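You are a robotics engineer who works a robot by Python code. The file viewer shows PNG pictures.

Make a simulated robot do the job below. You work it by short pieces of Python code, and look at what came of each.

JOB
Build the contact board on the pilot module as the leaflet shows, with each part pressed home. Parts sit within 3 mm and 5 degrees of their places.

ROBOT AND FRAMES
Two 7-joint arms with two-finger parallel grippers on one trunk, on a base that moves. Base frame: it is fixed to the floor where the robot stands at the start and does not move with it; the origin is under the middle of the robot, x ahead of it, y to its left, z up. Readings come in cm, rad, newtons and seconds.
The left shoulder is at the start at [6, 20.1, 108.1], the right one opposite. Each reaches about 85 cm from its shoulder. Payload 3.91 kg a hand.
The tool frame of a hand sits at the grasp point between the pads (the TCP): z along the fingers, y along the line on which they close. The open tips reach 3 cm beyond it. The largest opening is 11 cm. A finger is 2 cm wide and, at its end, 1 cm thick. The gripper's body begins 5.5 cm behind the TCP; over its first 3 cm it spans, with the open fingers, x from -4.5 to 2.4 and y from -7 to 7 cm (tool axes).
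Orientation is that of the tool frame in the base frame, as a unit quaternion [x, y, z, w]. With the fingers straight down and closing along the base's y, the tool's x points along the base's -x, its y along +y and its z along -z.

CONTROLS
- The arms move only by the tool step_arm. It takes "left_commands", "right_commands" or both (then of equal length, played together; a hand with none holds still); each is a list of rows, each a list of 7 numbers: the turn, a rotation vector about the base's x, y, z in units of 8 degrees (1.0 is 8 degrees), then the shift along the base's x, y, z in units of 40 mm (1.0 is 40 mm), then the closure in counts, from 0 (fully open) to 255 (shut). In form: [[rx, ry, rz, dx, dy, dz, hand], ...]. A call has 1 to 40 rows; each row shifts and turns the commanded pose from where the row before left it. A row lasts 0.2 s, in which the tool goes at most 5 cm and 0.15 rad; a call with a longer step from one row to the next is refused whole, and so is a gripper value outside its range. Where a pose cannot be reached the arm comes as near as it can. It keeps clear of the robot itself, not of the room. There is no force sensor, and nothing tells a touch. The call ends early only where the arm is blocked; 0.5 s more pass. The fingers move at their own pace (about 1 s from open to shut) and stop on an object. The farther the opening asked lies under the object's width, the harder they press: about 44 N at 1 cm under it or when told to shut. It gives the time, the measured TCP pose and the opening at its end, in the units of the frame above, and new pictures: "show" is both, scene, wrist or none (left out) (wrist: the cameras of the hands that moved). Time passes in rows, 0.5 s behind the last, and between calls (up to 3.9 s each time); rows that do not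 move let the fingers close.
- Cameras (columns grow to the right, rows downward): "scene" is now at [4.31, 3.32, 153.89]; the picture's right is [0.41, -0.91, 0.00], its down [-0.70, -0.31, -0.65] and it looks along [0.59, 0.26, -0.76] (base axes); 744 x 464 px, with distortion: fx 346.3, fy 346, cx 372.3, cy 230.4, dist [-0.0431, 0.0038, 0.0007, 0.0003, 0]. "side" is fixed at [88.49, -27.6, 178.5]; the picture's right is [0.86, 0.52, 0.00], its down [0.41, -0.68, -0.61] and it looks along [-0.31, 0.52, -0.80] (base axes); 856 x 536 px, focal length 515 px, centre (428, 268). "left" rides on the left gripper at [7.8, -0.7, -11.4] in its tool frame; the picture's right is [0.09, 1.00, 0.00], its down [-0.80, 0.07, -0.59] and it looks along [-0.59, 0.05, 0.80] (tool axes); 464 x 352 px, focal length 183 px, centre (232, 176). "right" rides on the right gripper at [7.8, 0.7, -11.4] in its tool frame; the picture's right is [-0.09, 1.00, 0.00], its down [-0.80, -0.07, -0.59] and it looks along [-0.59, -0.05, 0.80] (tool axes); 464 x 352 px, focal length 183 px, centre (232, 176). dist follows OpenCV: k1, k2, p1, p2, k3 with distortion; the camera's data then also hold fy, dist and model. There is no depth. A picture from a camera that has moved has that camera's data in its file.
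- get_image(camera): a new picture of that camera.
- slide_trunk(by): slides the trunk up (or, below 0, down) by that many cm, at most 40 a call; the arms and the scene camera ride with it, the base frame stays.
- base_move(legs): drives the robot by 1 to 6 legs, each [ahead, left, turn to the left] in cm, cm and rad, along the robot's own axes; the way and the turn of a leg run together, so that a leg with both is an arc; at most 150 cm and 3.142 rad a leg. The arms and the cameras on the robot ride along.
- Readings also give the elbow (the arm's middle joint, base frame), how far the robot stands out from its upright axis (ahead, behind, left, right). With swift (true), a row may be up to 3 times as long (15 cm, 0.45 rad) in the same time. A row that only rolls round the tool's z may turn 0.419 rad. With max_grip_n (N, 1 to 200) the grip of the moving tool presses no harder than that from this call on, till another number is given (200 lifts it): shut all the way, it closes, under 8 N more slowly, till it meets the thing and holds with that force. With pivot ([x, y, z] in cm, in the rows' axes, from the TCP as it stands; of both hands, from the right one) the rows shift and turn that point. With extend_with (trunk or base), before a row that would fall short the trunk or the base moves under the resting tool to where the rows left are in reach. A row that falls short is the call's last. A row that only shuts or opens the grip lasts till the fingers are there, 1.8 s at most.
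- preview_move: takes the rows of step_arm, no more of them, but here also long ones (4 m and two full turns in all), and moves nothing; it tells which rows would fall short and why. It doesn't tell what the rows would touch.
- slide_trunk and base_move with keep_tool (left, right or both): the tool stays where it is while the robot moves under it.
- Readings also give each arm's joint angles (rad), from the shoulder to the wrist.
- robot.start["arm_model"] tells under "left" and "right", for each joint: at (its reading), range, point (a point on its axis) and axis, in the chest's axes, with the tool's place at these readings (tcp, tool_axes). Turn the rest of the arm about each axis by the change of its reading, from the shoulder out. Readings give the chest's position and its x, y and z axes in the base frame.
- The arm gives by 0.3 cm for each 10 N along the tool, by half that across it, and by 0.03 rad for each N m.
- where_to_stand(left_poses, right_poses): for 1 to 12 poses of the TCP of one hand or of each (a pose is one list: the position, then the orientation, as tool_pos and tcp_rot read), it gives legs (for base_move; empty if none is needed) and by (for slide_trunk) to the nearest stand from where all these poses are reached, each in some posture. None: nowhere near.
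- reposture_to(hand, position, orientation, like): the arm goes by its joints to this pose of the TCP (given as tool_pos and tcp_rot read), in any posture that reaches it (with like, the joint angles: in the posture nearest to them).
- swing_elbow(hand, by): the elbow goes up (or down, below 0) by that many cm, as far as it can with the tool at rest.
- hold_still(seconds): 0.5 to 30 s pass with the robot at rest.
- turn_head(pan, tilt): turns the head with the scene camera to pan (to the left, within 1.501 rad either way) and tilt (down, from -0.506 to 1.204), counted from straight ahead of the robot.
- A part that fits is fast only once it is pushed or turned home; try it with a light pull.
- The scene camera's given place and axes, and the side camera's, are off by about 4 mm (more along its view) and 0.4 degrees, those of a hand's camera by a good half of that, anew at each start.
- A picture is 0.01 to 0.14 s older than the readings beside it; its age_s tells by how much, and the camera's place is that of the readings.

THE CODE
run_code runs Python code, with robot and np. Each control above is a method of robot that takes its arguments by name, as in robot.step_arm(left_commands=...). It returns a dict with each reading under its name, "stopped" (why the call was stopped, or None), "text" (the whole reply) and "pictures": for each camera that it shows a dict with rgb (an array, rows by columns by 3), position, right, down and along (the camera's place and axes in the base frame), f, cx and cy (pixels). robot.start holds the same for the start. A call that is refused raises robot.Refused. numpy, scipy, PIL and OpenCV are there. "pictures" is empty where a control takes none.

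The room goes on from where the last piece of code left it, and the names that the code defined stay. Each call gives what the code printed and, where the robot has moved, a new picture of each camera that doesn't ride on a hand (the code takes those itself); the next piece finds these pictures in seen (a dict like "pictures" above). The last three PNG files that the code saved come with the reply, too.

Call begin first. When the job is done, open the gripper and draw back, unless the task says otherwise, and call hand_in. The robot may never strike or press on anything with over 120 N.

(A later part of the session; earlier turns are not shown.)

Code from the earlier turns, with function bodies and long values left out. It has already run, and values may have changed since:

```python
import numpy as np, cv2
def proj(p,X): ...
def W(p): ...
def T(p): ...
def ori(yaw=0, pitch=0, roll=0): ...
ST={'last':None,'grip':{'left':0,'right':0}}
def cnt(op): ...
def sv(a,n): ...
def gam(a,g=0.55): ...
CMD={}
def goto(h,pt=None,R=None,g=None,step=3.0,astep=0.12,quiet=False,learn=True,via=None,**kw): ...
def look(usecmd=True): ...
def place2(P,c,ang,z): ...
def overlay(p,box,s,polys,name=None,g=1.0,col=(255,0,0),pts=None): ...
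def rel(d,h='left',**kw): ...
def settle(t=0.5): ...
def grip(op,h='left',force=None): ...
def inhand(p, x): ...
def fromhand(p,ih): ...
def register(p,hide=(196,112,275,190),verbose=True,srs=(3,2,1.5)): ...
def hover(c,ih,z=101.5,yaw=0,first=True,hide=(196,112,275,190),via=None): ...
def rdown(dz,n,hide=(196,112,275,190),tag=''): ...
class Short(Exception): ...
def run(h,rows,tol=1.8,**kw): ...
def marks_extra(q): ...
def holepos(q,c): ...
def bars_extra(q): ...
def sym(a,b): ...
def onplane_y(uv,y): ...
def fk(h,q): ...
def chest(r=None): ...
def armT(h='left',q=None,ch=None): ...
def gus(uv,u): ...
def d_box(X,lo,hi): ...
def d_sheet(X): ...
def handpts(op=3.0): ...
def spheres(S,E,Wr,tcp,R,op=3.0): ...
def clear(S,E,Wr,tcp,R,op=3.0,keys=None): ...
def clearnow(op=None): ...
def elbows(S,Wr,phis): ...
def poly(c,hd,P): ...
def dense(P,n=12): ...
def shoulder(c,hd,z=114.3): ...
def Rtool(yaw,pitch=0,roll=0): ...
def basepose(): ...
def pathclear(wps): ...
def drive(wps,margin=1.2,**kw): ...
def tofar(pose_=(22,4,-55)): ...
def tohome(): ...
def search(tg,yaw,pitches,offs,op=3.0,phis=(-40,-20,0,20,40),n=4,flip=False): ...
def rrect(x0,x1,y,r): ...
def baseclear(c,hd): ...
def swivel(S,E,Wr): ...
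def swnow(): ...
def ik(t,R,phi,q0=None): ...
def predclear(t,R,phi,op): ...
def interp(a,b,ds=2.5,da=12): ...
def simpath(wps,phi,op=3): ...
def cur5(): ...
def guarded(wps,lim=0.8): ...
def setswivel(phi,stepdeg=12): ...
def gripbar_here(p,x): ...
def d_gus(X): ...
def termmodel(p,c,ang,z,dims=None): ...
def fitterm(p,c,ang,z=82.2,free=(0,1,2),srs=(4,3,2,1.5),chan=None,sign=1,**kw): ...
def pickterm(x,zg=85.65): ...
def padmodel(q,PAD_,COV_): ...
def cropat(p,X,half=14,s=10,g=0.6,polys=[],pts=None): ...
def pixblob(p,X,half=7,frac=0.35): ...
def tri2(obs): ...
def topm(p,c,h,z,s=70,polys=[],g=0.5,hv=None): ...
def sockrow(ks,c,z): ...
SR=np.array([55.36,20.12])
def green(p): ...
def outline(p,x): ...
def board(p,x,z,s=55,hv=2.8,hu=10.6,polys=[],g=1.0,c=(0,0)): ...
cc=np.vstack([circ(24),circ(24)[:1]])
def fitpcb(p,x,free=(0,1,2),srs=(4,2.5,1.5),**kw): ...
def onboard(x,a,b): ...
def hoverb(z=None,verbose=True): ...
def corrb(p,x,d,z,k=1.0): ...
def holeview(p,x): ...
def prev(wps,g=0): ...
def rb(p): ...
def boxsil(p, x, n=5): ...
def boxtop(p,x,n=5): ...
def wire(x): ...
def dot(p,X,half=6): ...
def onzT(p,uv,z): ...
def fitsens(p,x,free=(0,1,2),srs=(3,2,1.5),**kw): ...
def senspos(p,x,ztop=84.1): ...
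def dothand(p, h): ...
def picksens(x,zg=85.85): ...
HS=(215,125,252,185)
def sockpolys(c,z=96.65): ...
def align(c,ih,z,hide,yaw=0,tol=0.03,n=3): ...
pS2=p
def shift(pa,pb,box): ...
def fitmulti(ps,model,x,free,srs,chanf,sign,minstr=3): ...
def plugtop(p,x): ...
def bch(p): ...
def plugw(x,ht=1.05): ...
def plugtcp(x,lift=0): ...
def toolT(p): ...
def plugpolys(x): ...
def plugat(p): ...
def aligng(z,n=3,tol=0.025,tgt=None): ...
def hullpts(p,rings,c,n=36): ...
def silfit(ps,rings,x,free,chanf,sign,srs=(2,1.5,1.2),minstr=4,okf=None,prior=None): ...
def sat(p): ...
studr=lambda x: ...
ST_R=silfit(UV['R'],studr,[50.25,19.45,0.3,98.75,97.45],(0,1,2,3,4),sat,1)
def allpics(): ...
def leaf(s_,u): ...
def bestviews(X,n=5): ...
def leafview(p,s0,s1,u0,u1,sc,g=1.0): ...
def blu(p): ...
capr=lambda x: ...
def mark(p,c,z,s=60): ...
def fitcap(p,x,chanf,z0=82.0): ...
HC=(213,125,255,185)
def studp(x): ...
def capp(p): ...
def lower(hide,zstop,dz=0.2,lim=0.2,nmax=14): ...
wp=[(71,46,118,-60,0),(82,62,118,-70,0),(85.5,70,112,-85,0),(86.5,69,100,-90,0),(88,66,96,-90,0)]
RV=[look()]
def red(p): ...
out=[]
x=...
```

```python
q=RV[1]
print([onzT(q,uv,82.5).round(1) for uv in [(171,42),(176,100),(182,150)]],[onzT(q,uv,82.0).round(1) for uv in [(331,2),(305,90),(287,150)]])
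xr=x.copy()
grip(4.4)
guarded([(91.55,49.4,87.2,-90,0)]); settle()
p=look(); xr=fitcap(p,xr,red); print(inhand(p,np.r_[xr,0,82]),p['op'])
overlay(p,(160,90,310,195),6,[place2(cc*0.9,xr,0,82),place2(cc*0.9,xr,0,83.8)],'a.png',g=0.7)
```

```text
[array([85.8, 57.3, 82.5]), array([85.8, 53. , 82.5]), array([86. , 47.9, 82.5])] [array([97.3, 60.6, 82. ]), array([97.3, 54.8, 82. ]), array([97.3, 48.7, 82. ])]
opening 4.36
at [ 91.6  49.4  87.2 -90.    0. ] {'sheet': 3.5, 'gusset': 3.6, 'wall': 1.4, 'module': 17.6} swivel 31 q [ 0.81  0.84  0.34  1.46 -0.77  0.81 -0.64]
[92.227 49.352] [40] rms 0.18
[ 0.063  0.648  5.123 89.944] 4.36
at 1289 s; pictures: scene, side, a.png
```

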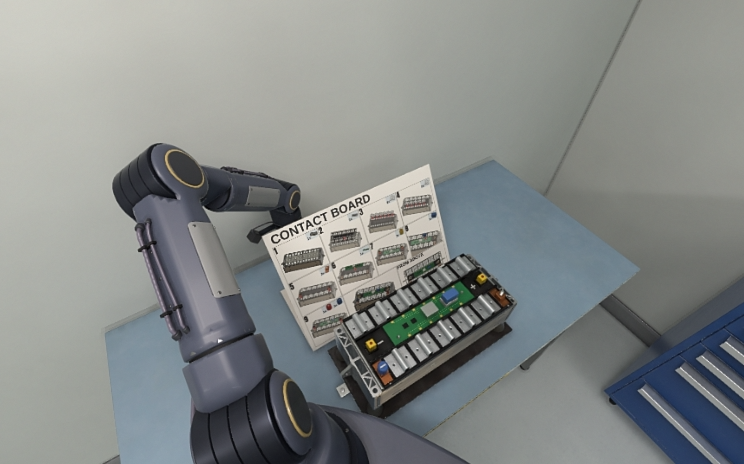

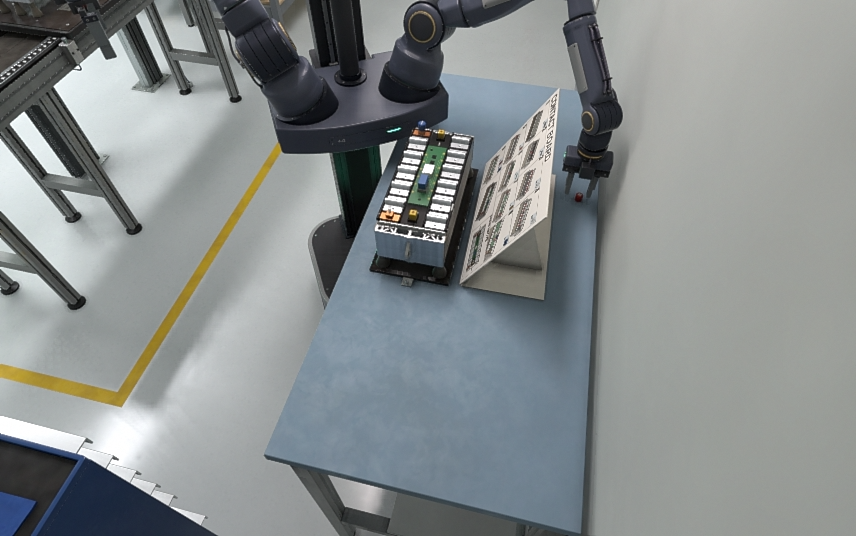

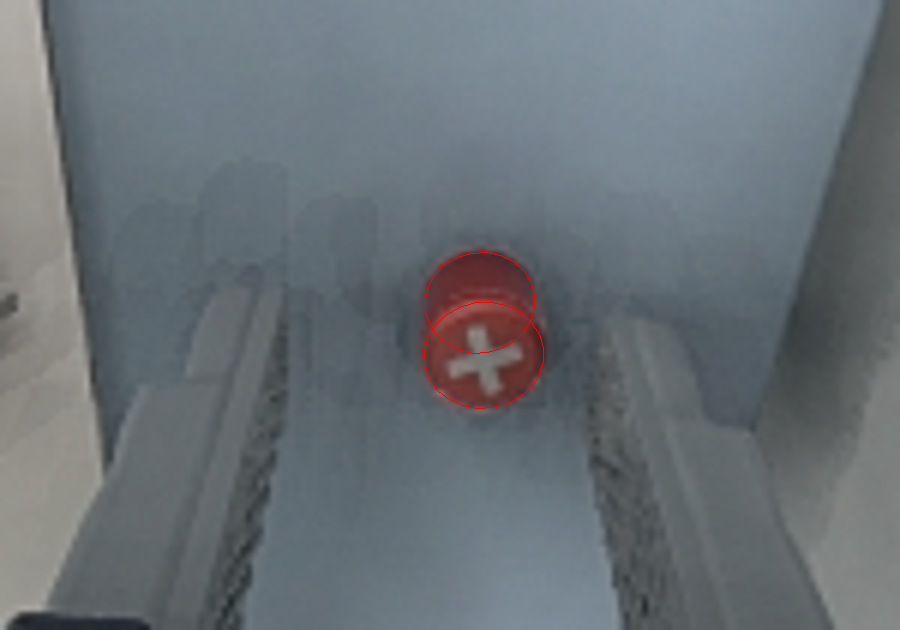

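```python
c5=cur5(); guarded([c5+[0.1,xr[1]-toolT(p)[1],85.36-toolT(p)[2],0,0]]); settle()
p0=look(); x=fitcap(p0,xr,red); mk=mark(p0,x,83.82); print(inhand(p0,np.r_[x,np.radians(mk[2]-90),82]))
grip(2.6); r=grip(0,force=30); assert 1.5<r['left_opening']<2.0
p1=look(); x=fitcap(p1,[toolT(p1)[0],x[1]],red); mk=mark(p1,x,83.82); ih=inhand(p1,np.r_[x,np.radians(mk[2]-90),82]); print(ih,inhand(p1,np.r_[mk[0],0,82]))
guarded([cur5()+[-0.2,0.5,2.8,0,0]]); settle()
p2=look(); xh=fromhand(p2,ih); x=fitcap(p2,xh,red,xh[3]); mk=mark(p2,x,xh[3]+1.82); ih2=inhand(p2,np.r_[x,np.radians(mk[2]-90),xh[3]]); print(ih2,inhand(p2,np.r_[mk[0],0,xh[3]]))
sv(np.hstack([overlay(q,(205,115,265,185),6,[],None,g=0.7,pts=q['lastpts']) for q in (p0,p1,p2)]),'a.png')
```

```text
at [ 91.7  49.3  85.4 -90.    0. ] {'sheet': 2.8, 'gusset': 3.1, 'wall': 1.4, 'module': 17.7} swivel 31 q [ 0.82  0.88  0.34  1.45 -0.8   0.79 -0.62]
[92.271 49.35 ] [39] rms 0.27
[-0.04   0.61   3.394 20.154]
opening 2.65
opening 1.78
[91.592 49.312] [14] rms 0.14
[ 0.04  -0.027  3.405 21.824] [ 0.06   0.021  3.405 89.881]
at [ 91.5  49.8  88.2 -90.    0. ] {'sheet': 3.4, 'gusset': 3.9, 'wall': 1.4, 'module': 17.7} swivel 31 q [ 0.83  0.82  0.35  1.48 -0.77  0.83 -0.64]
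[91.419 49.769] [14] rms 0.15
[ 0.032 -0.028  3.405 21.862] [ 0.054  0.021  3.405 89.921]
at 1296 s; pictures: scene, side, a.png
```

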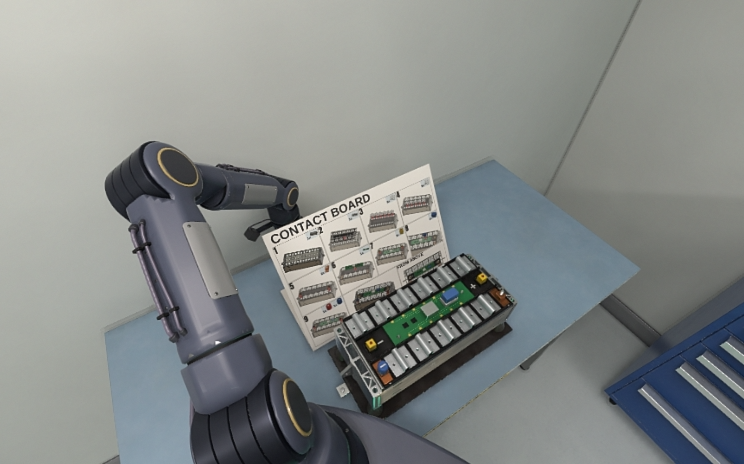

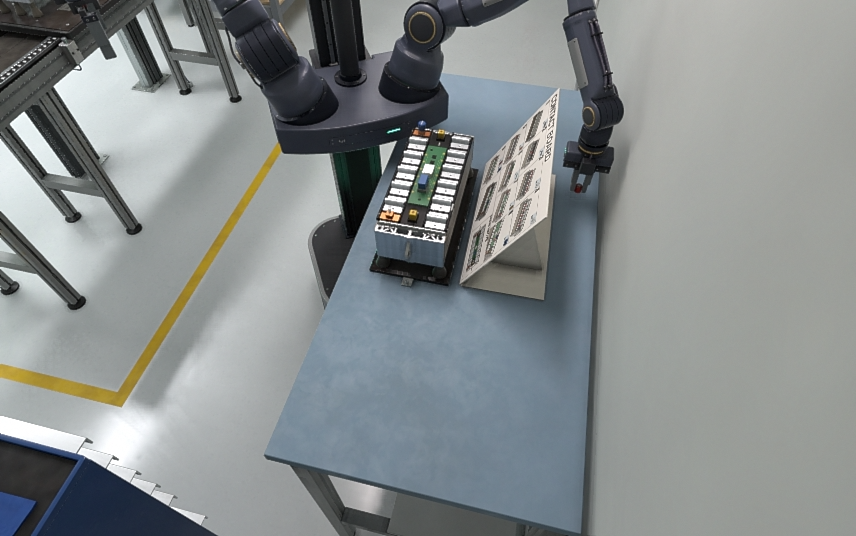

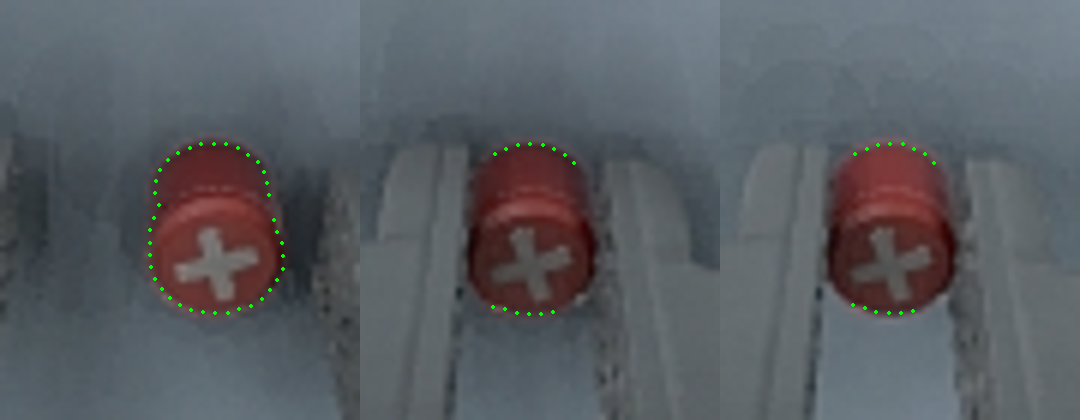

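```python
ih=np.array([0.035,0.0,3.40,21.8]); pRC=p2
guarded([(91.0,55,89.5,-90,0),(90.5,62,92,-90,0),(88,66,96,-90,0)])
wp=[(86.5,69,100,-90,0),(85.5,70,112,-85,0),(82,62,118,-70,0),(71,46,118,-60,0),(65,43,109,-58,0)]
for w in wp:
    goto('left',w[:3],ori(w[3],w[4]),step=2.5); print(clearnow(),round(swnow()))
```

```text
at [ 91.   55.   89.5 -90.    0. ] {'sheet': 4.1, 'gusset': 4.4, 'wall': 1.6, 'module': 17.7} swivel 29 q [ 0.94  0.72  0.36  1.58 -0.74  0.79 -0.72]
at [ 90.5  62.   92.  -90.    0. ] {'sheet': 4.7, 'gusset': 5.6, 'wall': 2.1, 'module': 17.7} swivel 26 q [ 1.11  0.58  0.39  1.69 -0.68  0.77 -0.89]
at [ 88  66  96 -90   0] {'sheet': 3.7, 'gusset': 10.1, 'wall': 3.4, 'module': 17.8} swivel 24 q [ 1.25  0.42  0.46  1.81 -0.6   0.78 -1.01]
left at [ 86.38  69.04 100.13] err [-0.12  0.04  0.13] ypr [-90.1   0.1  -0.2] op 1.78 q [ 1.36  0.27  0.5   1.85 -0.48  0.83 -1.17] elb [ 65.  78. 142.]
{'sheet': 7.3, 'gusset': 15.2, 'wall': 6.6, 'module': 17.8} 20
left at [ 85.26  70.01 112.1 ] err [-0.24  0.01  0.1 ] ypr [-85.3   0.    0.2] op 1.78 q [ 1.39  0.    0.5   1.75 -0.24  1.12 -1.3 ] elb [ 58.  75. 146.]
{'sheet': 11.5, 'gusset': 16.7, 'wall': 7.7, 'module': 17.8} 14
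left at [ 81.78  61.81 118.02] err [-0.22 -0.19  0.02] ypr [-70.2   0.1  -0.1] op 1.78 q [ 1.25 -0.09  0.64  1.72 -0.24  1.3  -0.79] elb [ 55.  74. 147.]
{'sheet': 7.0, 'gusset': 12.1, 'wall': 10.4, 'module': 17.8} 16
left at [ 71.01  46.12 117.94] err [ 0.01  0.12 -0.06] ypr [-60.2   0.2   0.1] op 1.78 q [ 1.03  0.13  1.17  1.79 -0.48  1.37  0.21] elb [ 62.  76. 145.]
{'sheet': 10.3, 'gusset': 11.0, 'wall': 20.9, 'module': 17.9} 34
left at [ 64.96  43.05 109.  ] err [-0.04  0.05  0.  ] ypr [-58.3  -0.1   0.2] op 1.78 q [ 0.74  0.35  1.06  2.01 -0.7   1.18  0.65] elb [ 68.  71. 142.]
{'sheet': 10.9, 'gusset': 12.5, 'wall': 25.5, 'module': 8.1} 41
at 1312 s; pictures: scene, side
```

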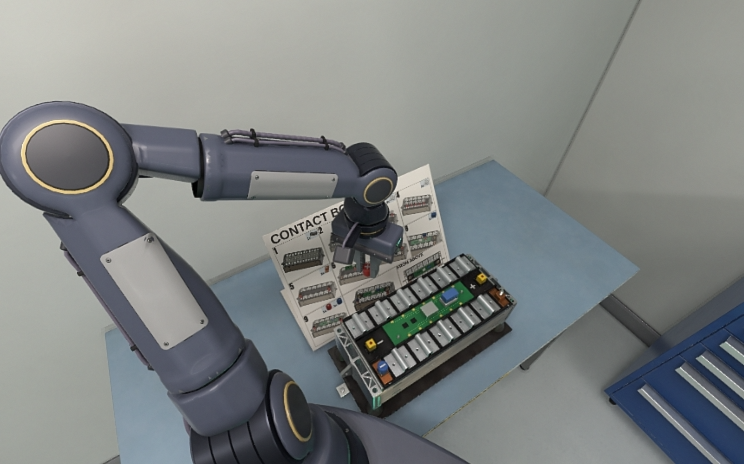

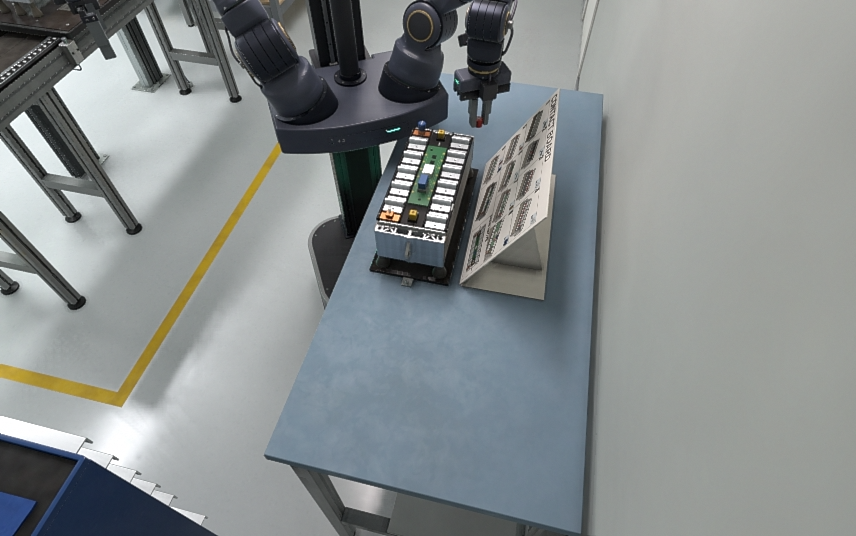

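```python
drive([(12,63,-58),(12,63,0),(12,10,0),(15,8,0)])
print(cur5(),swnow()); setswivel(25)
c=np.array([50.28,19.48]); ST_R[:2]=c; YW=-21.8
p,d,e=hover(c,ih,z=104.6,yaw=YW,hide=HC,via=[([50.3,19.5,107],ori(YW,0))])
A=[overlay(p,(195,105,275,185),7,studp(ST_R)+capp(p),None,g=0.8)]
p,d,e=align(c,ih,102.65,HC,yaw=YW)
A.append(overlay(p,(195,105,275,185),7,studp(ST_R)+capp(p),None,g=0.8))
sv(np.hstack(A),'a.png')
```

```text
path clearance {'module': 3.0, 'legs': 3.4, 'stretch': 6.8, 'col': 6.6, 'cab': 21.5}
base [14.9  8.1] 0.0 {'module': 15.1, 'legs': 11.3, 'stretch': 24.8, 'col': 32.3, 'cab': 21.6} trunk 114.23
[ 51.863  28.883 108.955  -0.354  -0.056] 41.04877362908203
dev 0.2 swivel 34 [ 0.52  0.26  0.77  2.02 -0.6   1.1   0.55] None
dev 0.3 swivel 25 [ 0.06  0.2   0.23  2.01 -0.46  1.04  0.42] None
left at [ 50.27  19.61 104.61] err [0.02 0.11 0.01] ypr [-21.8   0.2  -0.1] op 1.78 q [-0.11  0.39  0.32  2.09 -0.57  0.91  0.44] elb [ 33.  38. 145.]
register [-0.06 -0.03 -0.05] [-0.03 -0.11 -0.01] n 127 rms 0.22 sd [0.03 0.02 0.03] tool [ 50.18  19.52 104.57]
hover corr [ 0.06 -0.02] [-21.88   0.28  -0.09]
register [-0.06 -0.03 -0.05] [-0.03 -0.11 -0.01] n 127 rms 0.22 sd [0.03 0.02 0.03] tool [ 50.17  19.52 104.57]
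hover corr [ 0.06 -0.02] [-21.88   0.28  -0.09]
register [-0.06  0.03 -0.05] [-0.   -0.06 -0.  ] n 105 rms 0.22 sd [0.02 0.02 0.03] tool [ 50.25  19.54 102.65]
hover corr [-0.01 -0.03] [-21.91   0.25  -0.12]
register [-0.08 -0.04 -0.08] [-0.04 -0.06 -0.01] n 107 rms 0.23 sd [0.02 0.02 0.04] tool [ 50.17  19.52 102.6 ]
hover corr [ 0.06 -0.01] [-21.88   0.35  -0.05]
register [-0.1  -0.04 -0.1 ] [-0.04 -0.06 -0.01] n 107 rms 0.23 sd [0.02 0.02 0.04] tool [ 50.17  19.52 102.6 ]
hover corr [ 0.06 -0.01] [-21.88   0.35  -0.06]
at 1330 s; pictures: scene, side, a.png
```

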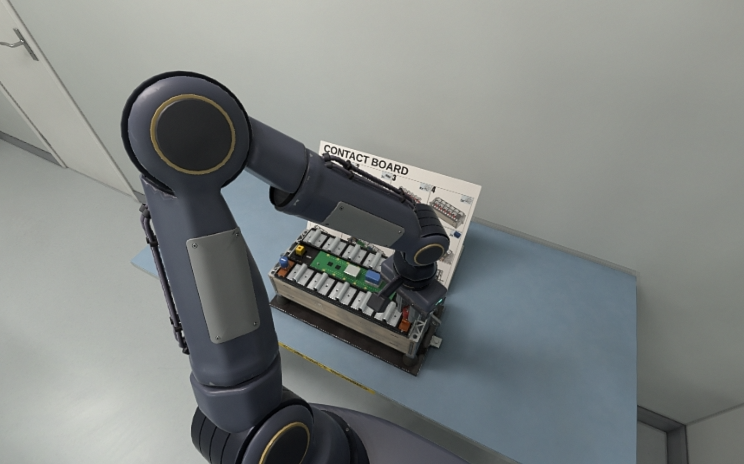

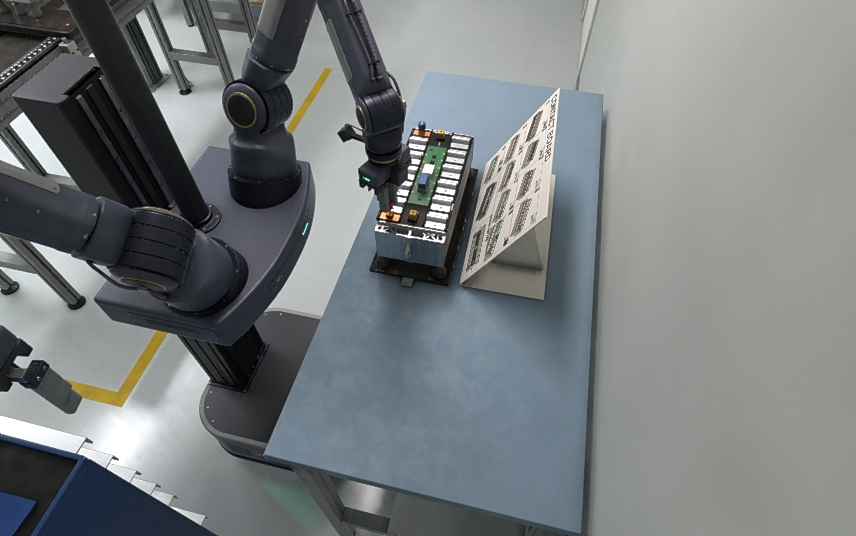

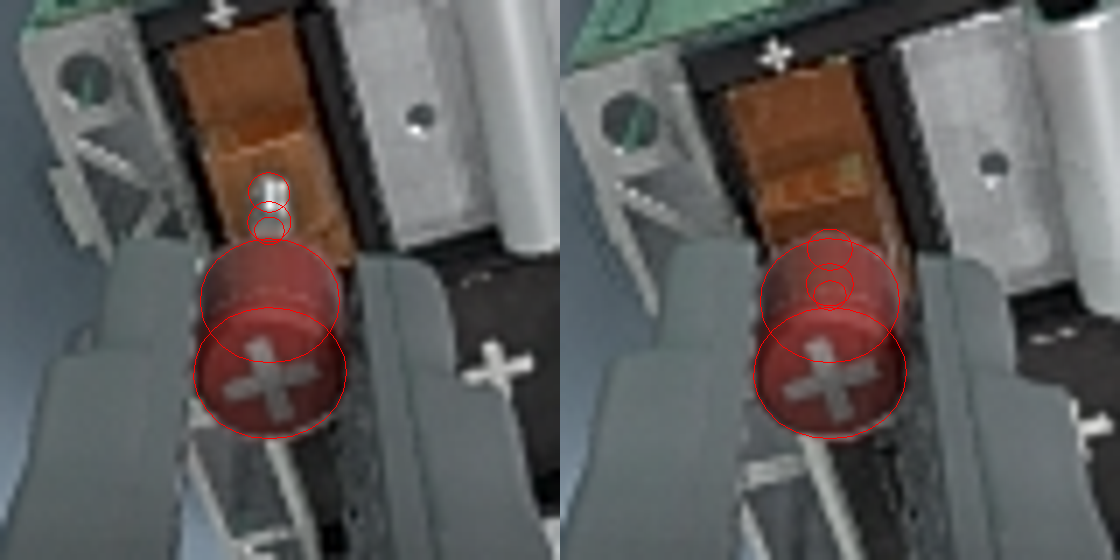

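```python
o=lower(HC,100.4,lim=0.17)
print('cap bottom',fromhand(o[-1],ih))
sv(np.hstack([overlay(q,(205,115,265,185),6,[],None,g=0.8) for q in (o[0],o[len(o)//2],o[-1])]),'a.png')
```

```text
cmd z 102.52 tool [ 50.25  19.45 102.51] dz -0.01 ypr [-21.87   0.25  -0.15] op 1.78 n 108 rms 0.25
 cmd z 102.32 tool [ 50.26  19.46 102.35] dz 0.03 ypr [-21.87   0.25  -0.08] op 1.78 n 107 rms 0.24
 cmd z 102.12 tool [ 50.21  19.49 102.05] dz -0.07 ypr [-21.86   0.25  -0.04] op 1.78 n 103 rms 0.19
 cmd z 101.92 tool [ 50.2   19.49 101.91] dz -0.01 ypr [-21.88   0.2   -0.01] op 1.78 n 97 rms 0.24
 cmd z 101.72 tool [ 50.22  19.52 101.69] dz -0.03 ypr [-21.9    0.23  -0.06] op 1.78 n 95 rms 0.20
 cmd z 101.52 tool [ 50.2   19.44 101.4 ] dz -0.12 ypr [-21.9    0.24  -0.07] op 1.78 n 86 rms 0.22
 cmd z 101.32 tool [ 50.2   19.48 101.23] dz -0.10 ypr [-21.87   0.27  -0.06] op 1.78 n 86 rms 0.21
 cmd z 101.12 tool [ 50.23  19.43 101.05] dz -0.07 ypr [-21.89   0.2    0.01] op 1.78 n 83 rms 0.20
 cmd z 100.92 tool [ 50.19  19.44 100.91] dz -0.01 ypr [-21.89   0.21   0.02] op 1.78 n 81 rms 0.20
 cmd z 100.72 tool [ 50.19  19.44 100.89] dz 0.17 ypr [-21.92   0.17   0.06] op 1.78 n 81 rms 0.23
 cmd z 100.52 tool [ 50.18  19.43 100.89] dz 0.37 ypr [-21.91   0.2    0.17] op 1.78 n 81 rms 0.17
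cap bottom [50.23  19.421 -0.002 97.492]
at 1335 s; pictures: scene, side, a.png
```

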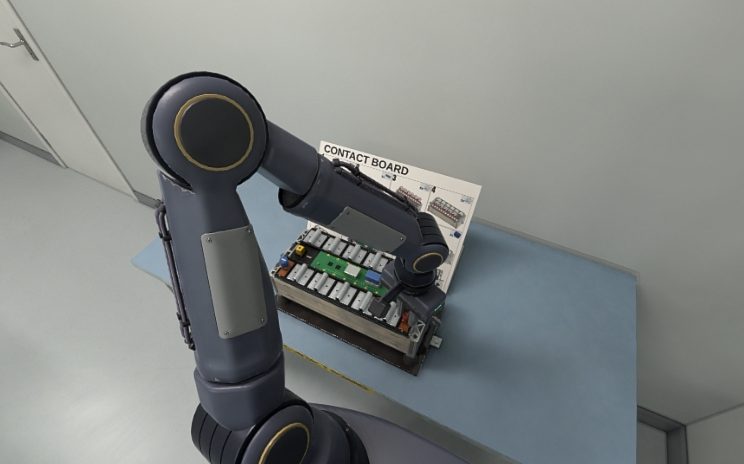

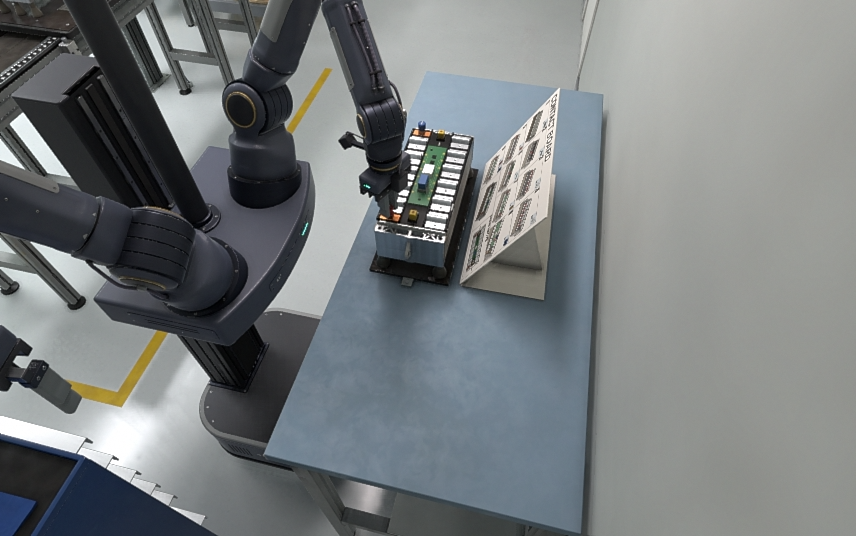

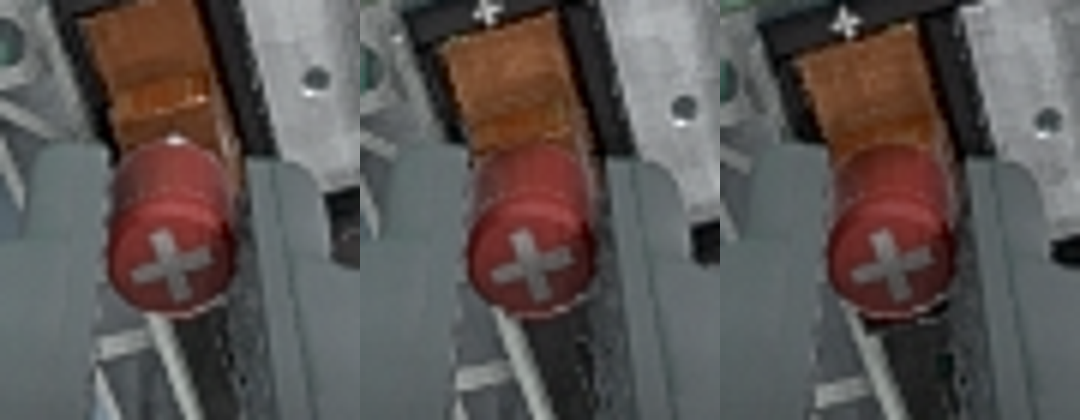

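```python
o2=rdown(0.3,2,hide=HC)
zt=toolT(o2[-1])[2]; zc=T(CMD['left'][0])[2]
o2+=rdown(-(zt+0.05-zc),1,hide=HC)+rdown(-0.07,2,hide=HC)
for q in o2: print(shift(o2[1],q,(260,40,380,130)).round(2),shift(o2[1],q,(226,145,242,166)).round(2))
o2+=rdown(0.54,2,hide=HC)
rel([0,0,0.93],learn=False,quiet=True,step=0.4)
grip(2.8); rel([0,0,2.9],step=0.8,learn=False,quiet=True); grip(7)
p=register(look(),None); pC2=p; print(mark(p,c,99.33))
sv(np.hstack([overlay(p,(195,105,275,185),7,pl_,None,g=0.8) for pl_ in ([],[place2(cc*0.9,c,0,97.52),place2(cc*0.9,c,0,99.32)])]),'a.png')
```

```text
cmd z 100.22 tool [ 50.18  19.44 100.91] dz 0.69 ypr [-21.92   0.35   0.16] op 1.78 n 81 rms 0.22
 cmd z 99.92 tool [ 50.2   19.44 100.78] dz 0.86 ypr [-21.99   0.59   0.04] op 1.8 n 81 rms 0.21
 cmd z 100.83 tool [ 50.27  19.49 100.74] dz -0.09 ypr [-21.93   0.51   0.02] op 1.75 n 81 rms 0.25
 cmd z 100.90 tool [ 50.27  19.49 100.74] dz -0.16 ypr [-21.94   0.47   0.01] op 1.75 n 81 rms 0.25
 cmd z 100.97 tool [ 50.27  19.49 100.74] dz -0.23 ypr [-21.94   0.46   0.  ] op 1.75 n 81 rms 0.25
[-1.18  0.25] [-0.04 -0.58]
[-0. -0.] [-0. -0.]
[-0.57 -0.31] [0.02 0.27]
[-0.55 -0.25] [-0.01  0.27]
[-0.54 -0.24] [0.01 0.29]
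 cmd z 100.43 tool [ 50.26  19.49 100.73] dz 0.30 ypr [-21.95   0.4    0.09] op 1.75 n 81 rms 0.22
 cmd z 99.89 tool [ 50.25  19.5  100.71] dz 0.82 ypr [-22.     0.61   0.17] op 1.8 n 81 rms 0.20
opening 2.77
opening 6.96
register [-0.07 -0.02 -0.09] [-0.05 -0.15  0.02] n 121 rms 0.24 sd [0.03 0.02 0.03] tool [ 50.19  19.49 103.64]
(array([50.365, 19.478]), np.float64(-57.66931925358418), np.float64(0.20464268747209566))
at 1344 s; pictures: scene, side, a.png
```

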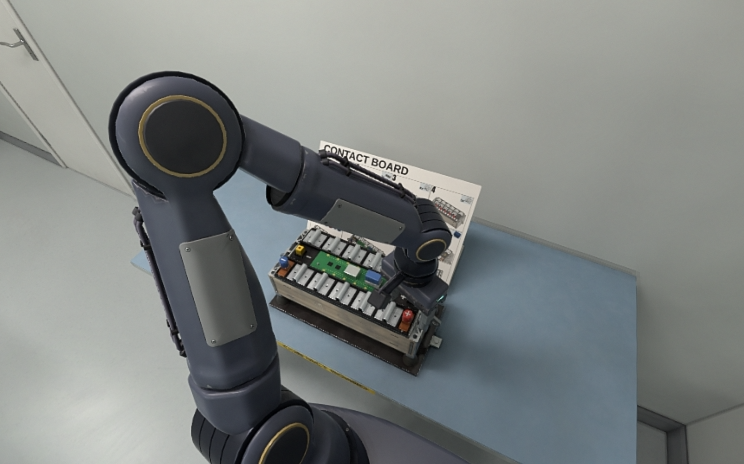

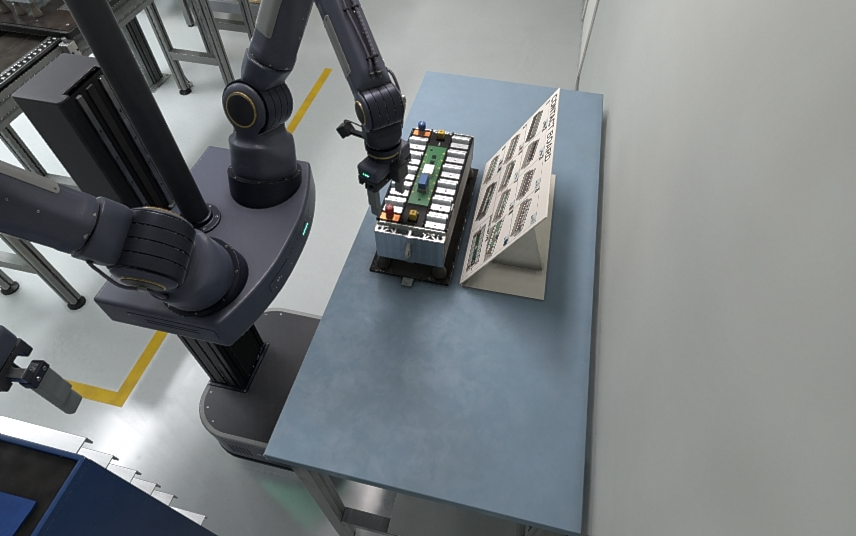

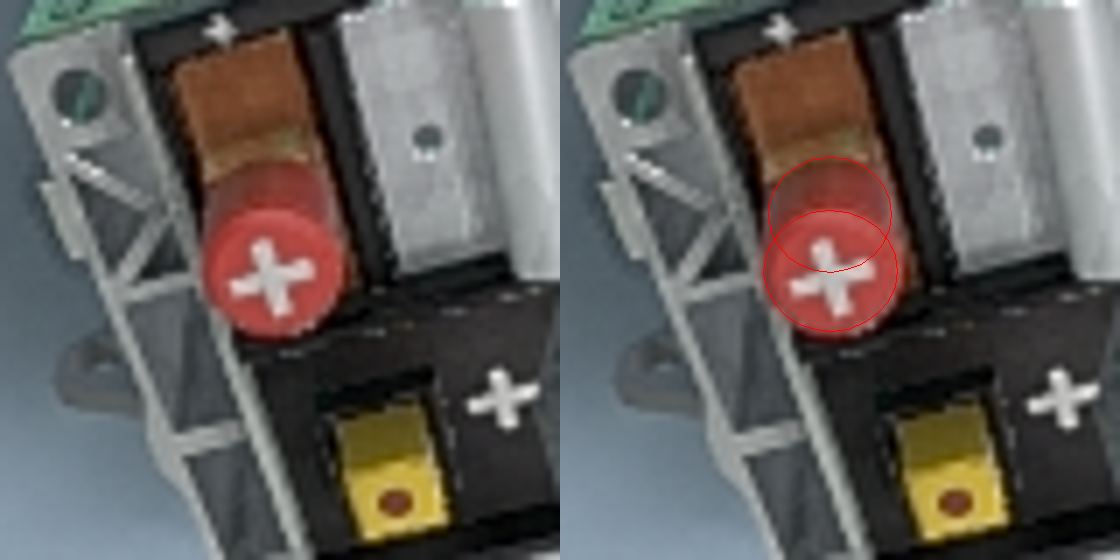

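```python
def lightpull(c,zt,width,box,hide,name,pitch=0,margin=0.9,ztrav=104.0,zal=None,force=2):
    t=T(CMD['left'][0]); ih0=np.array([0,0,0,0.])
    goto('left',[c[0],c[1],zt+(zal or 2.2)],ori(0,pitch),g=cnt(width+margin),via=[([t[0],t[1],max(t[2],ztrav)],None),([c[0],c[1],ztrav],ori(0,pitch))],quiet=True,max_grip_n=30); settle()
    p=register(look(),hide,verbose=False); d=np.array(c)-toolT(p)[:2]; assert np.abs(d).max()<0.4 and abs(p['op']-width-margin)<0.35,(d,p['op'])
    rel([d[0],d[1],0],quiet=True,learn=False)
    rel([0,0,zt-toolT(p)[2]],step=0.6,learn=False,quiet=True); settle()
    p0=register(look(usecmd=False),hide,verbose=False)
    ST['grip']['left']=255; run('left',[[0,0,0,0,0,0,255]],max_grip_n=force); settle(1.0)
    p1=look(usecmd=False)
    rel([0,0,0.45],step=0.15,learn=False,quiet=True); settle()
    p2=register(look(usecmd=False),hide,verbose=False)
    X=np.array([[c[0],c[1],zt-2.0]]); exp=proj(p2,W(X))[0]-proj(p0,W(X))[0]
    print(name,'tool',toolT(p0).round(2),'op',p0['op'],p1['op'],p2['op'],'on closing',shift(p0,p1,box).round(2),'on pull',shift(p1,p2,box).round(2),'if fast',exp.round(2))
    g=cnt(width+margin); ST['grip']['left']=g; run('left',[[0,0,0,0,0,0,g]],max_grip_n=30); settle()
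    rel([0,0,2.5],step=0.8,learn=False,quiet=True)
    return np.hstack([overlay(q,(205,115,265,185),4,[],None,g=0.8) for q in (p0,p1,p2)])
A=lightpull([55.37,20.16],100.0,1.4,(227,146,240,162),HS,'sensor R')
sv(A,'a.png')
```

```text
Traceback (most recent call last):
  File "code157", line 17, in <module>
    A=lightpull([55.37,20.16],100.0,1.4,(227,146,240,162),HS,'sensor R')
  File "code157", line 4, in lightpull
    p=register(look(),hide,verbose=False); d=np.array(c)-toolT(p)[:2]; assert np.abs(d).max()<0.4 and abs(p['op']-width-margin)<0.35,(d,p['op'])
                                                                              ^^^^^^^^^^^^^^^^^^^^^^^^^^^^^^^^^^^^^^^^^^^^^^^^^^^^^^
AssertionError: (array([ 0.109, -0.086]), 3.12)
at 1348 s; pictures: scene, side
```

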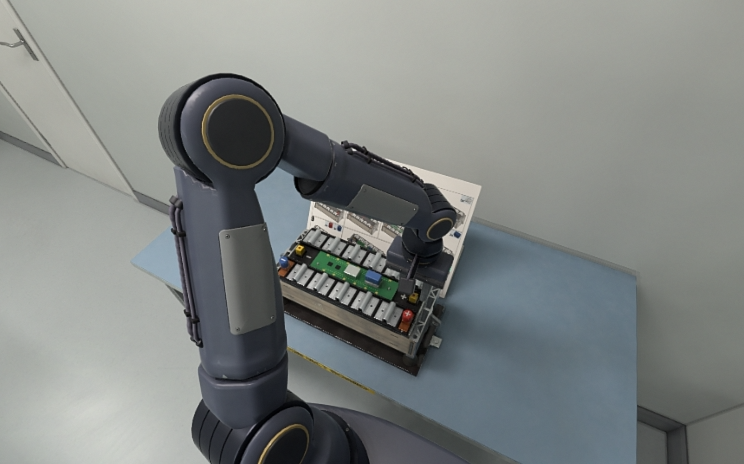

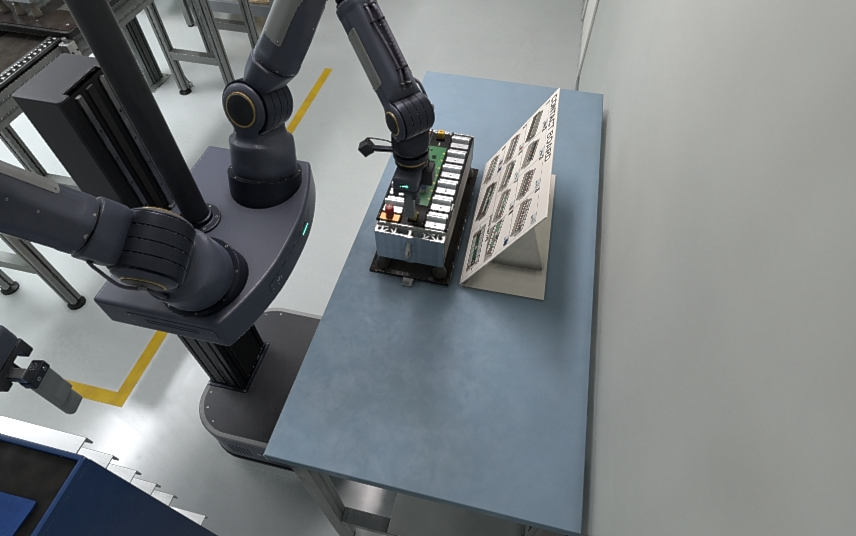

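```python
print(settle()['left_opening'],cnt(2.3),ST['grip'])
r=grip(2.3); print(r['text'][:600])
```

```text
2.25 201.6818181818182 {'left': 201.6818181818182, 'right': 0}
opening 2.25
time_s: 1349.0
left_tool_pos: [46.51, 36.18, 102.08]
left_tcp_rot: [-0.156, 0.988, 0.002, -0.002]
left_opening: 2.25
left_joint angles: [-0.147, 0.525, 0.185, 1.946, -0.567, 0.878, 0.724]
left_elbow: [24.43, 45.43, 142.72]
right_tool_pos: [38.87, -31.22, 127.96]
right_tcp_rot: [0.514, 0.858, -0.001, 0.0]
right_opening: 11.01
right_joint angles: [-0.093, -0.541, -0.562, 1.585, -0.621, 1.813, 0.752]
right_elbow: [10.27, -21.35, 140.93]
trunk travel left (down, up): [-58.7, 0.3]
robot x, y, heading: [11.64, 12.26, 0.312]
stands out: [46.5, 28.7, 34.8, 55.0]
chest position: [11.41, 12.22, 114.43]
at 1349 s; pictures: scene, side
```

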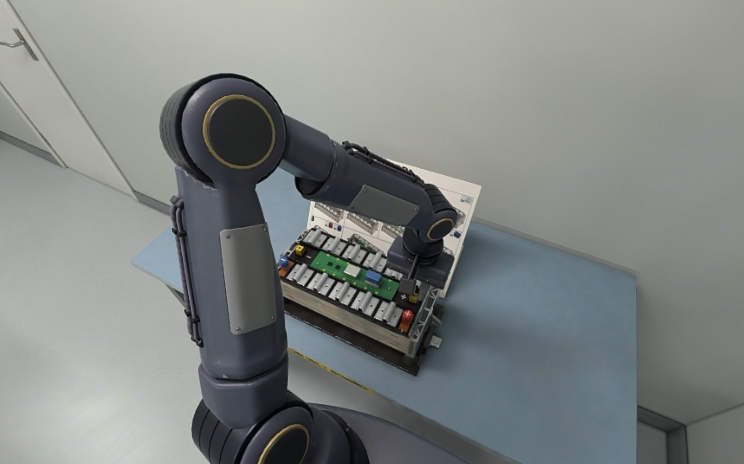

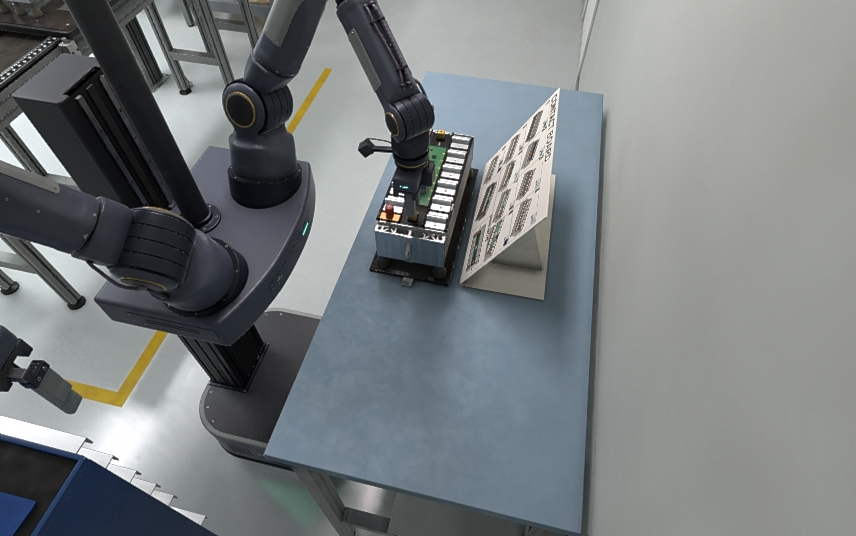

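```python
def lightpull(c,zt,width,box,hide,name,pitch=0,margin=0.9,ztrav=104.0,zal=None,force=2):
    t=T(CMD['left'][0]); g=cnt(width+margin)
    goto('left',[c[0],c[1],zt+(zal or 2.2)],ori(0,pitch),g=g,via=[([t[0],t[1],max(t[2],ztrav)],None),([c[0],c[1],ztrav],ori(0,pitch))],quiet=True,max_grip_n=30)
    for i in range(8):
        if abs(settle()['left_opening']-width-margin)<0.15: break
    p=register(look(),hide,verbose=False); d=np.array(c)-toolT(p)[:2]; assert np.abs(d).max()<0.4 and abs(p['op']-width-margin)<0.3,(d,p['op'])
    rel([d[0],d[1],0],quiet=True,learn=False)
    rel([0,0,zt-toolT(p)[2]],step=0.6,learn=False,quiet=True); settle()
    p0=register(look(usecmd=False),hide,verbose=False)
    ST['grip']['left']=255; run('left',[[0,0,0,0,0,0,255]],max_grip_n=force); op=settle()['left_opening']
    for i in range(8):
        op2=settle()['left_opening']
        if abs(op2-op)<0.03: break
        op=op2
    p1=look(usecmd=False)
    rel([0,0,0.45],step=0.15,learn=False,quiet=True); settle()
    p2=register(look(usecmd=False),hide,verbose=False)
    X=np.array([[c[0],c[1],zt-2.0]]); exp=proj(p2,W(X))[0]-proj(p0,W(X))[0]
    print(name,'tool',toolT(p0).round(2),'op',p0['op'],p1['op'],p2['op'],'on closing',shift(p0,p1,box).round(2),'on pull',shift(p1,p2,box).round(2),'if fast',exp.round(2))
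    ST['grip']['left']=g; run('left',[[0,0,0,0,0,0,g]])
    for i in range(8):
        if settle()['left_opening']>width+margin-0.2: break
    else: raise Short('not open')
    rel([0,0,2.5],step=0.8,learn=False,quiet=True)
    return np.hstack([overlay(q,(205,115,265,185),4,[],None,g=0.8) for q in (p0,p1,p2)])
A=lightpull([55.37,20.16],100.0,1.4,(227,146,240,162),HS,'sensor R')
sv(A,'a.png')
```

```text
sensor R tool [55.45 20.11 99.94] op 2.25 1.37 1.37 on closing [-0.69 -0.14] on pull [-0.07 -0.16] if fast [-0.83 -1.73]
at 1361 s; pictures: scene, side, a.png
```

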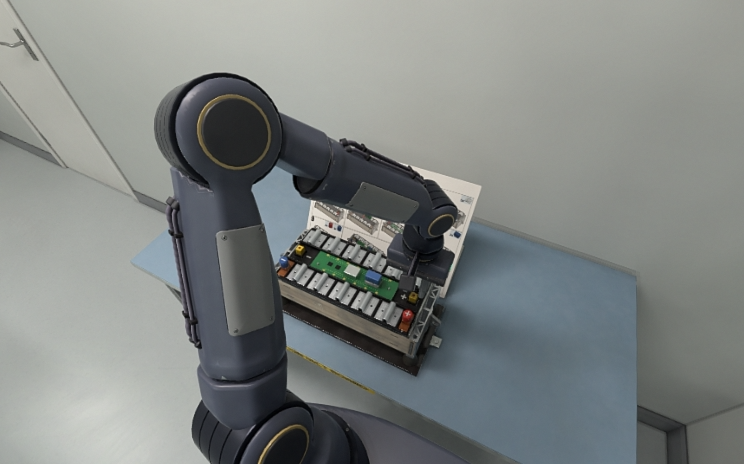

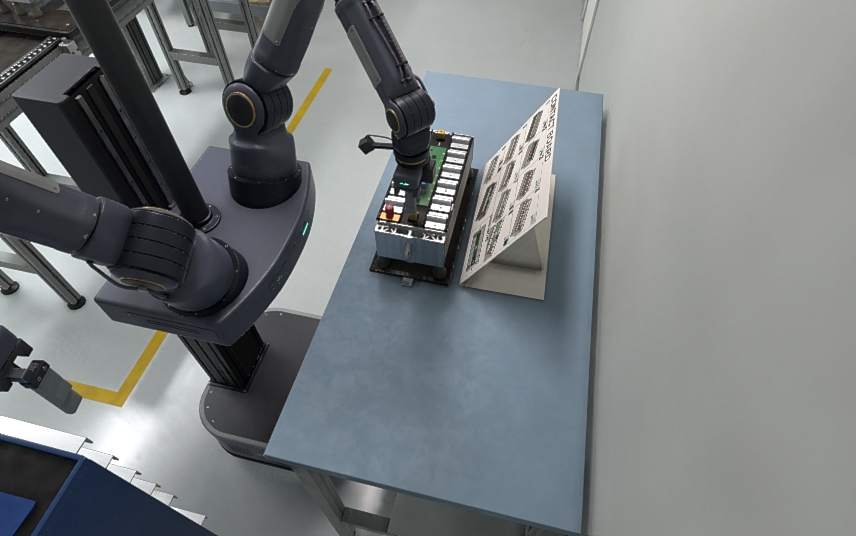

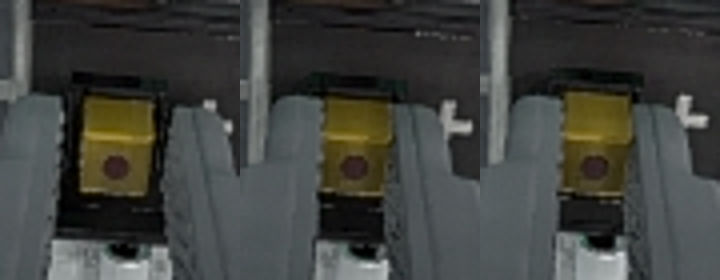

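```python
grip(6,force=30)
p=register(look(),None); print(senspos(p,[55.37,20.16],98.15),senspos(pS2,SR,98.15))
sv(np.hstack([overlay(q,(195,105,275,185),7,[],None,g=0.7) for q in (pS2,p)]),'a.png')
import linecache
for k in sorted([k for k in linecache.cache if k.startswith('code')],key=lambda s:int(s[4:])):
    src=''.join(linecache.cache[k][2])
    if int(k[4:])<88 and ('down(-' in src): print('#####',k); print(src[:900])
```

```text
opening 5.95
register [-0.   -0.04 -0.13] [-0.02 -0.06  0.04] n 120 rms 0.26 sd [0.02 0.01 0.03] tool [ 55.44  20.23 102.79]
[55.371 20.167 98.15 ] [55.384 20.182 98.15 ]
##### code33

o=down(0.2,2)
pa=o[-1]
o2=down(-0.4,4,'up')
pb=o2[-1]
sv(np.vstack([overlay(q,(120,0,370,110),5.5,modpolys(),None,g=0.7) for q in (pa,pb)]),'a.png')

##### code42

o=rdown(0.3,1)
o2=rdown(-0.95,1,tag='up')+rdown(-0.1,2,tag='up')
at 1362 s; pictures: scene, side, a.png
```

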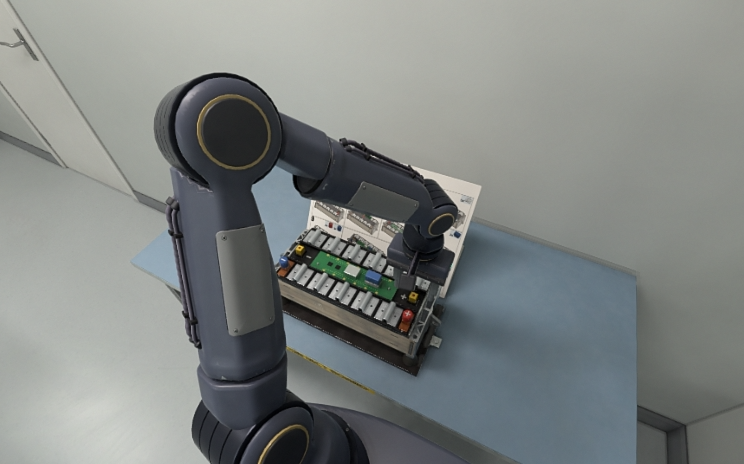

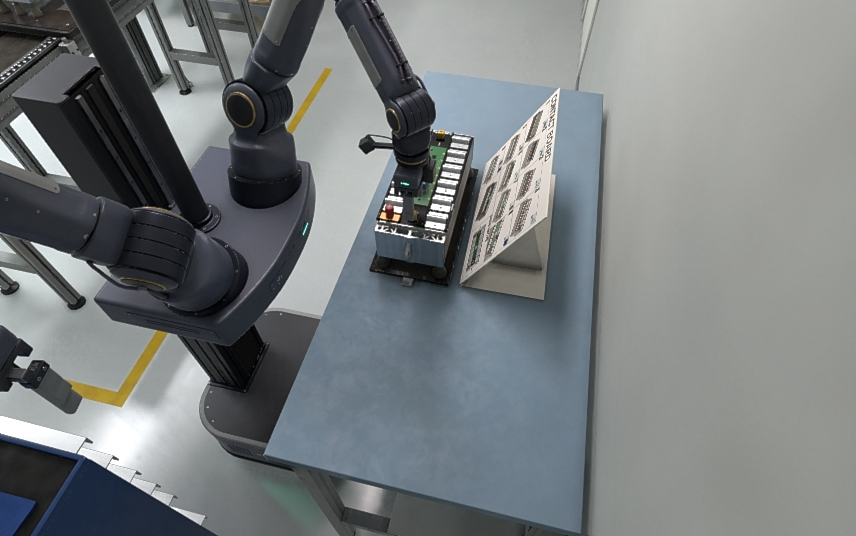

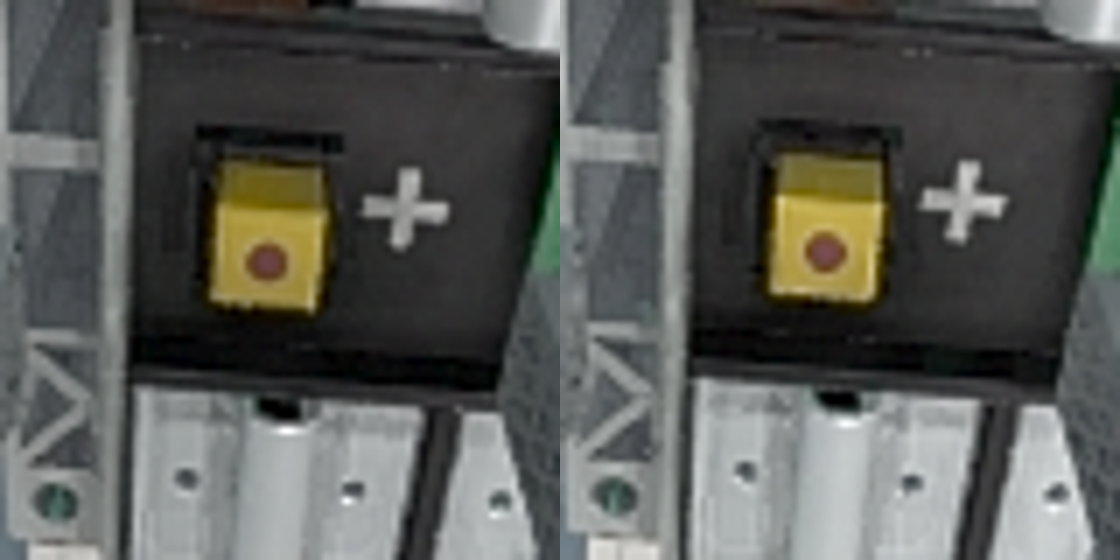

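```python
o=rdown(0.45,1,hide=None)+rdown(-0.9,1,hide=None)+rdown(-0.06,5,hide=None)+rdown(-0.13,3,hide=None)+rdown(0.3,2,hide=None)
print([round(float(T(q['raw']['tp'])[2]),2) for q in o])
```

```text
cmd z 102.54 tool [ 55.4   20.23 102.32] dz -0.21 ypr [ 0.09 -0.09  0.04] op 5.95 n 111 rms 0.29
 cmd z 103.44 tool [ 55.43  20.18 103.18] dz -0.26 ypr [ 0.12 -0.07 -0.01] op 5.95 n 125 rms 0.29
 cmd z 103.50 tool [ 55.43  20.19 103.28] dz -0.21 ypr [ 0.09 -0.08 -0.01] op 5.95 n 127 rms 0.23
 cmd z 103.56 tool [ 55.41  20.18 103.35] dz -0.21 ypr [ 0.07 -0.07  0.04] op 5.95 n 127 rms 0.24
 cmd z 103.62 tool [ 55.43  20.19 103.38] dz -0.24 ypr [ 0.08 -0.09  0.02] op 5.95 n 127 rms 0.26
 cmd z 103.68 tool [ 55.47  20.23 103.44] dz -0.24 ypr [ 0.1 -0.1 -0. ] op 5.95 n 127 rms 0.28
 cmd z 103.74 tool [ 55.48  20.15 103.53] dz -0.21 ypr [ 0.1  -0.13  0.1 ] op 5.95 n 129 rms 0.29
 cmd z 103.87 tool [ 55.48  20.18 103.6 ] dz -0.27 ypr [ 0.06 -0.08 -0.02] op 5.95 n 129 rms 0.25
 cmd z 104.00 tool [ 55.39  20.25 103.73] dz -0.27 ypr [ 0.09 -0.06  0.04] op 5.95 n 132 rms 0.25
 cmd z 104.13 tool [ 55.43  20.14 103.91] dz -0.21 ypr [ 0.05 -0.08 -0.02] op 5.95 n 132 rms 0.26
 cmd z 103.83 tool [ 55.44  20.14 103.69] dz -0.14 ypr [ 0.09 -0.12  0.01] op 5.95 n 129 rms 0.28
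 cmd z 103.53 tool [ 55.41  20.14 103.31] dz -0.22 ypr [ 0.12 -0.1  -0.03] op 5.95 n 127 rms 0.25
[102.33, 103.38, 103.35, 103.46, 103.46, 103.63, 103.68, 103.7, 103.86, 104.07, 103.72, 103.36]
at 1370 s; pictures: scene, side
```

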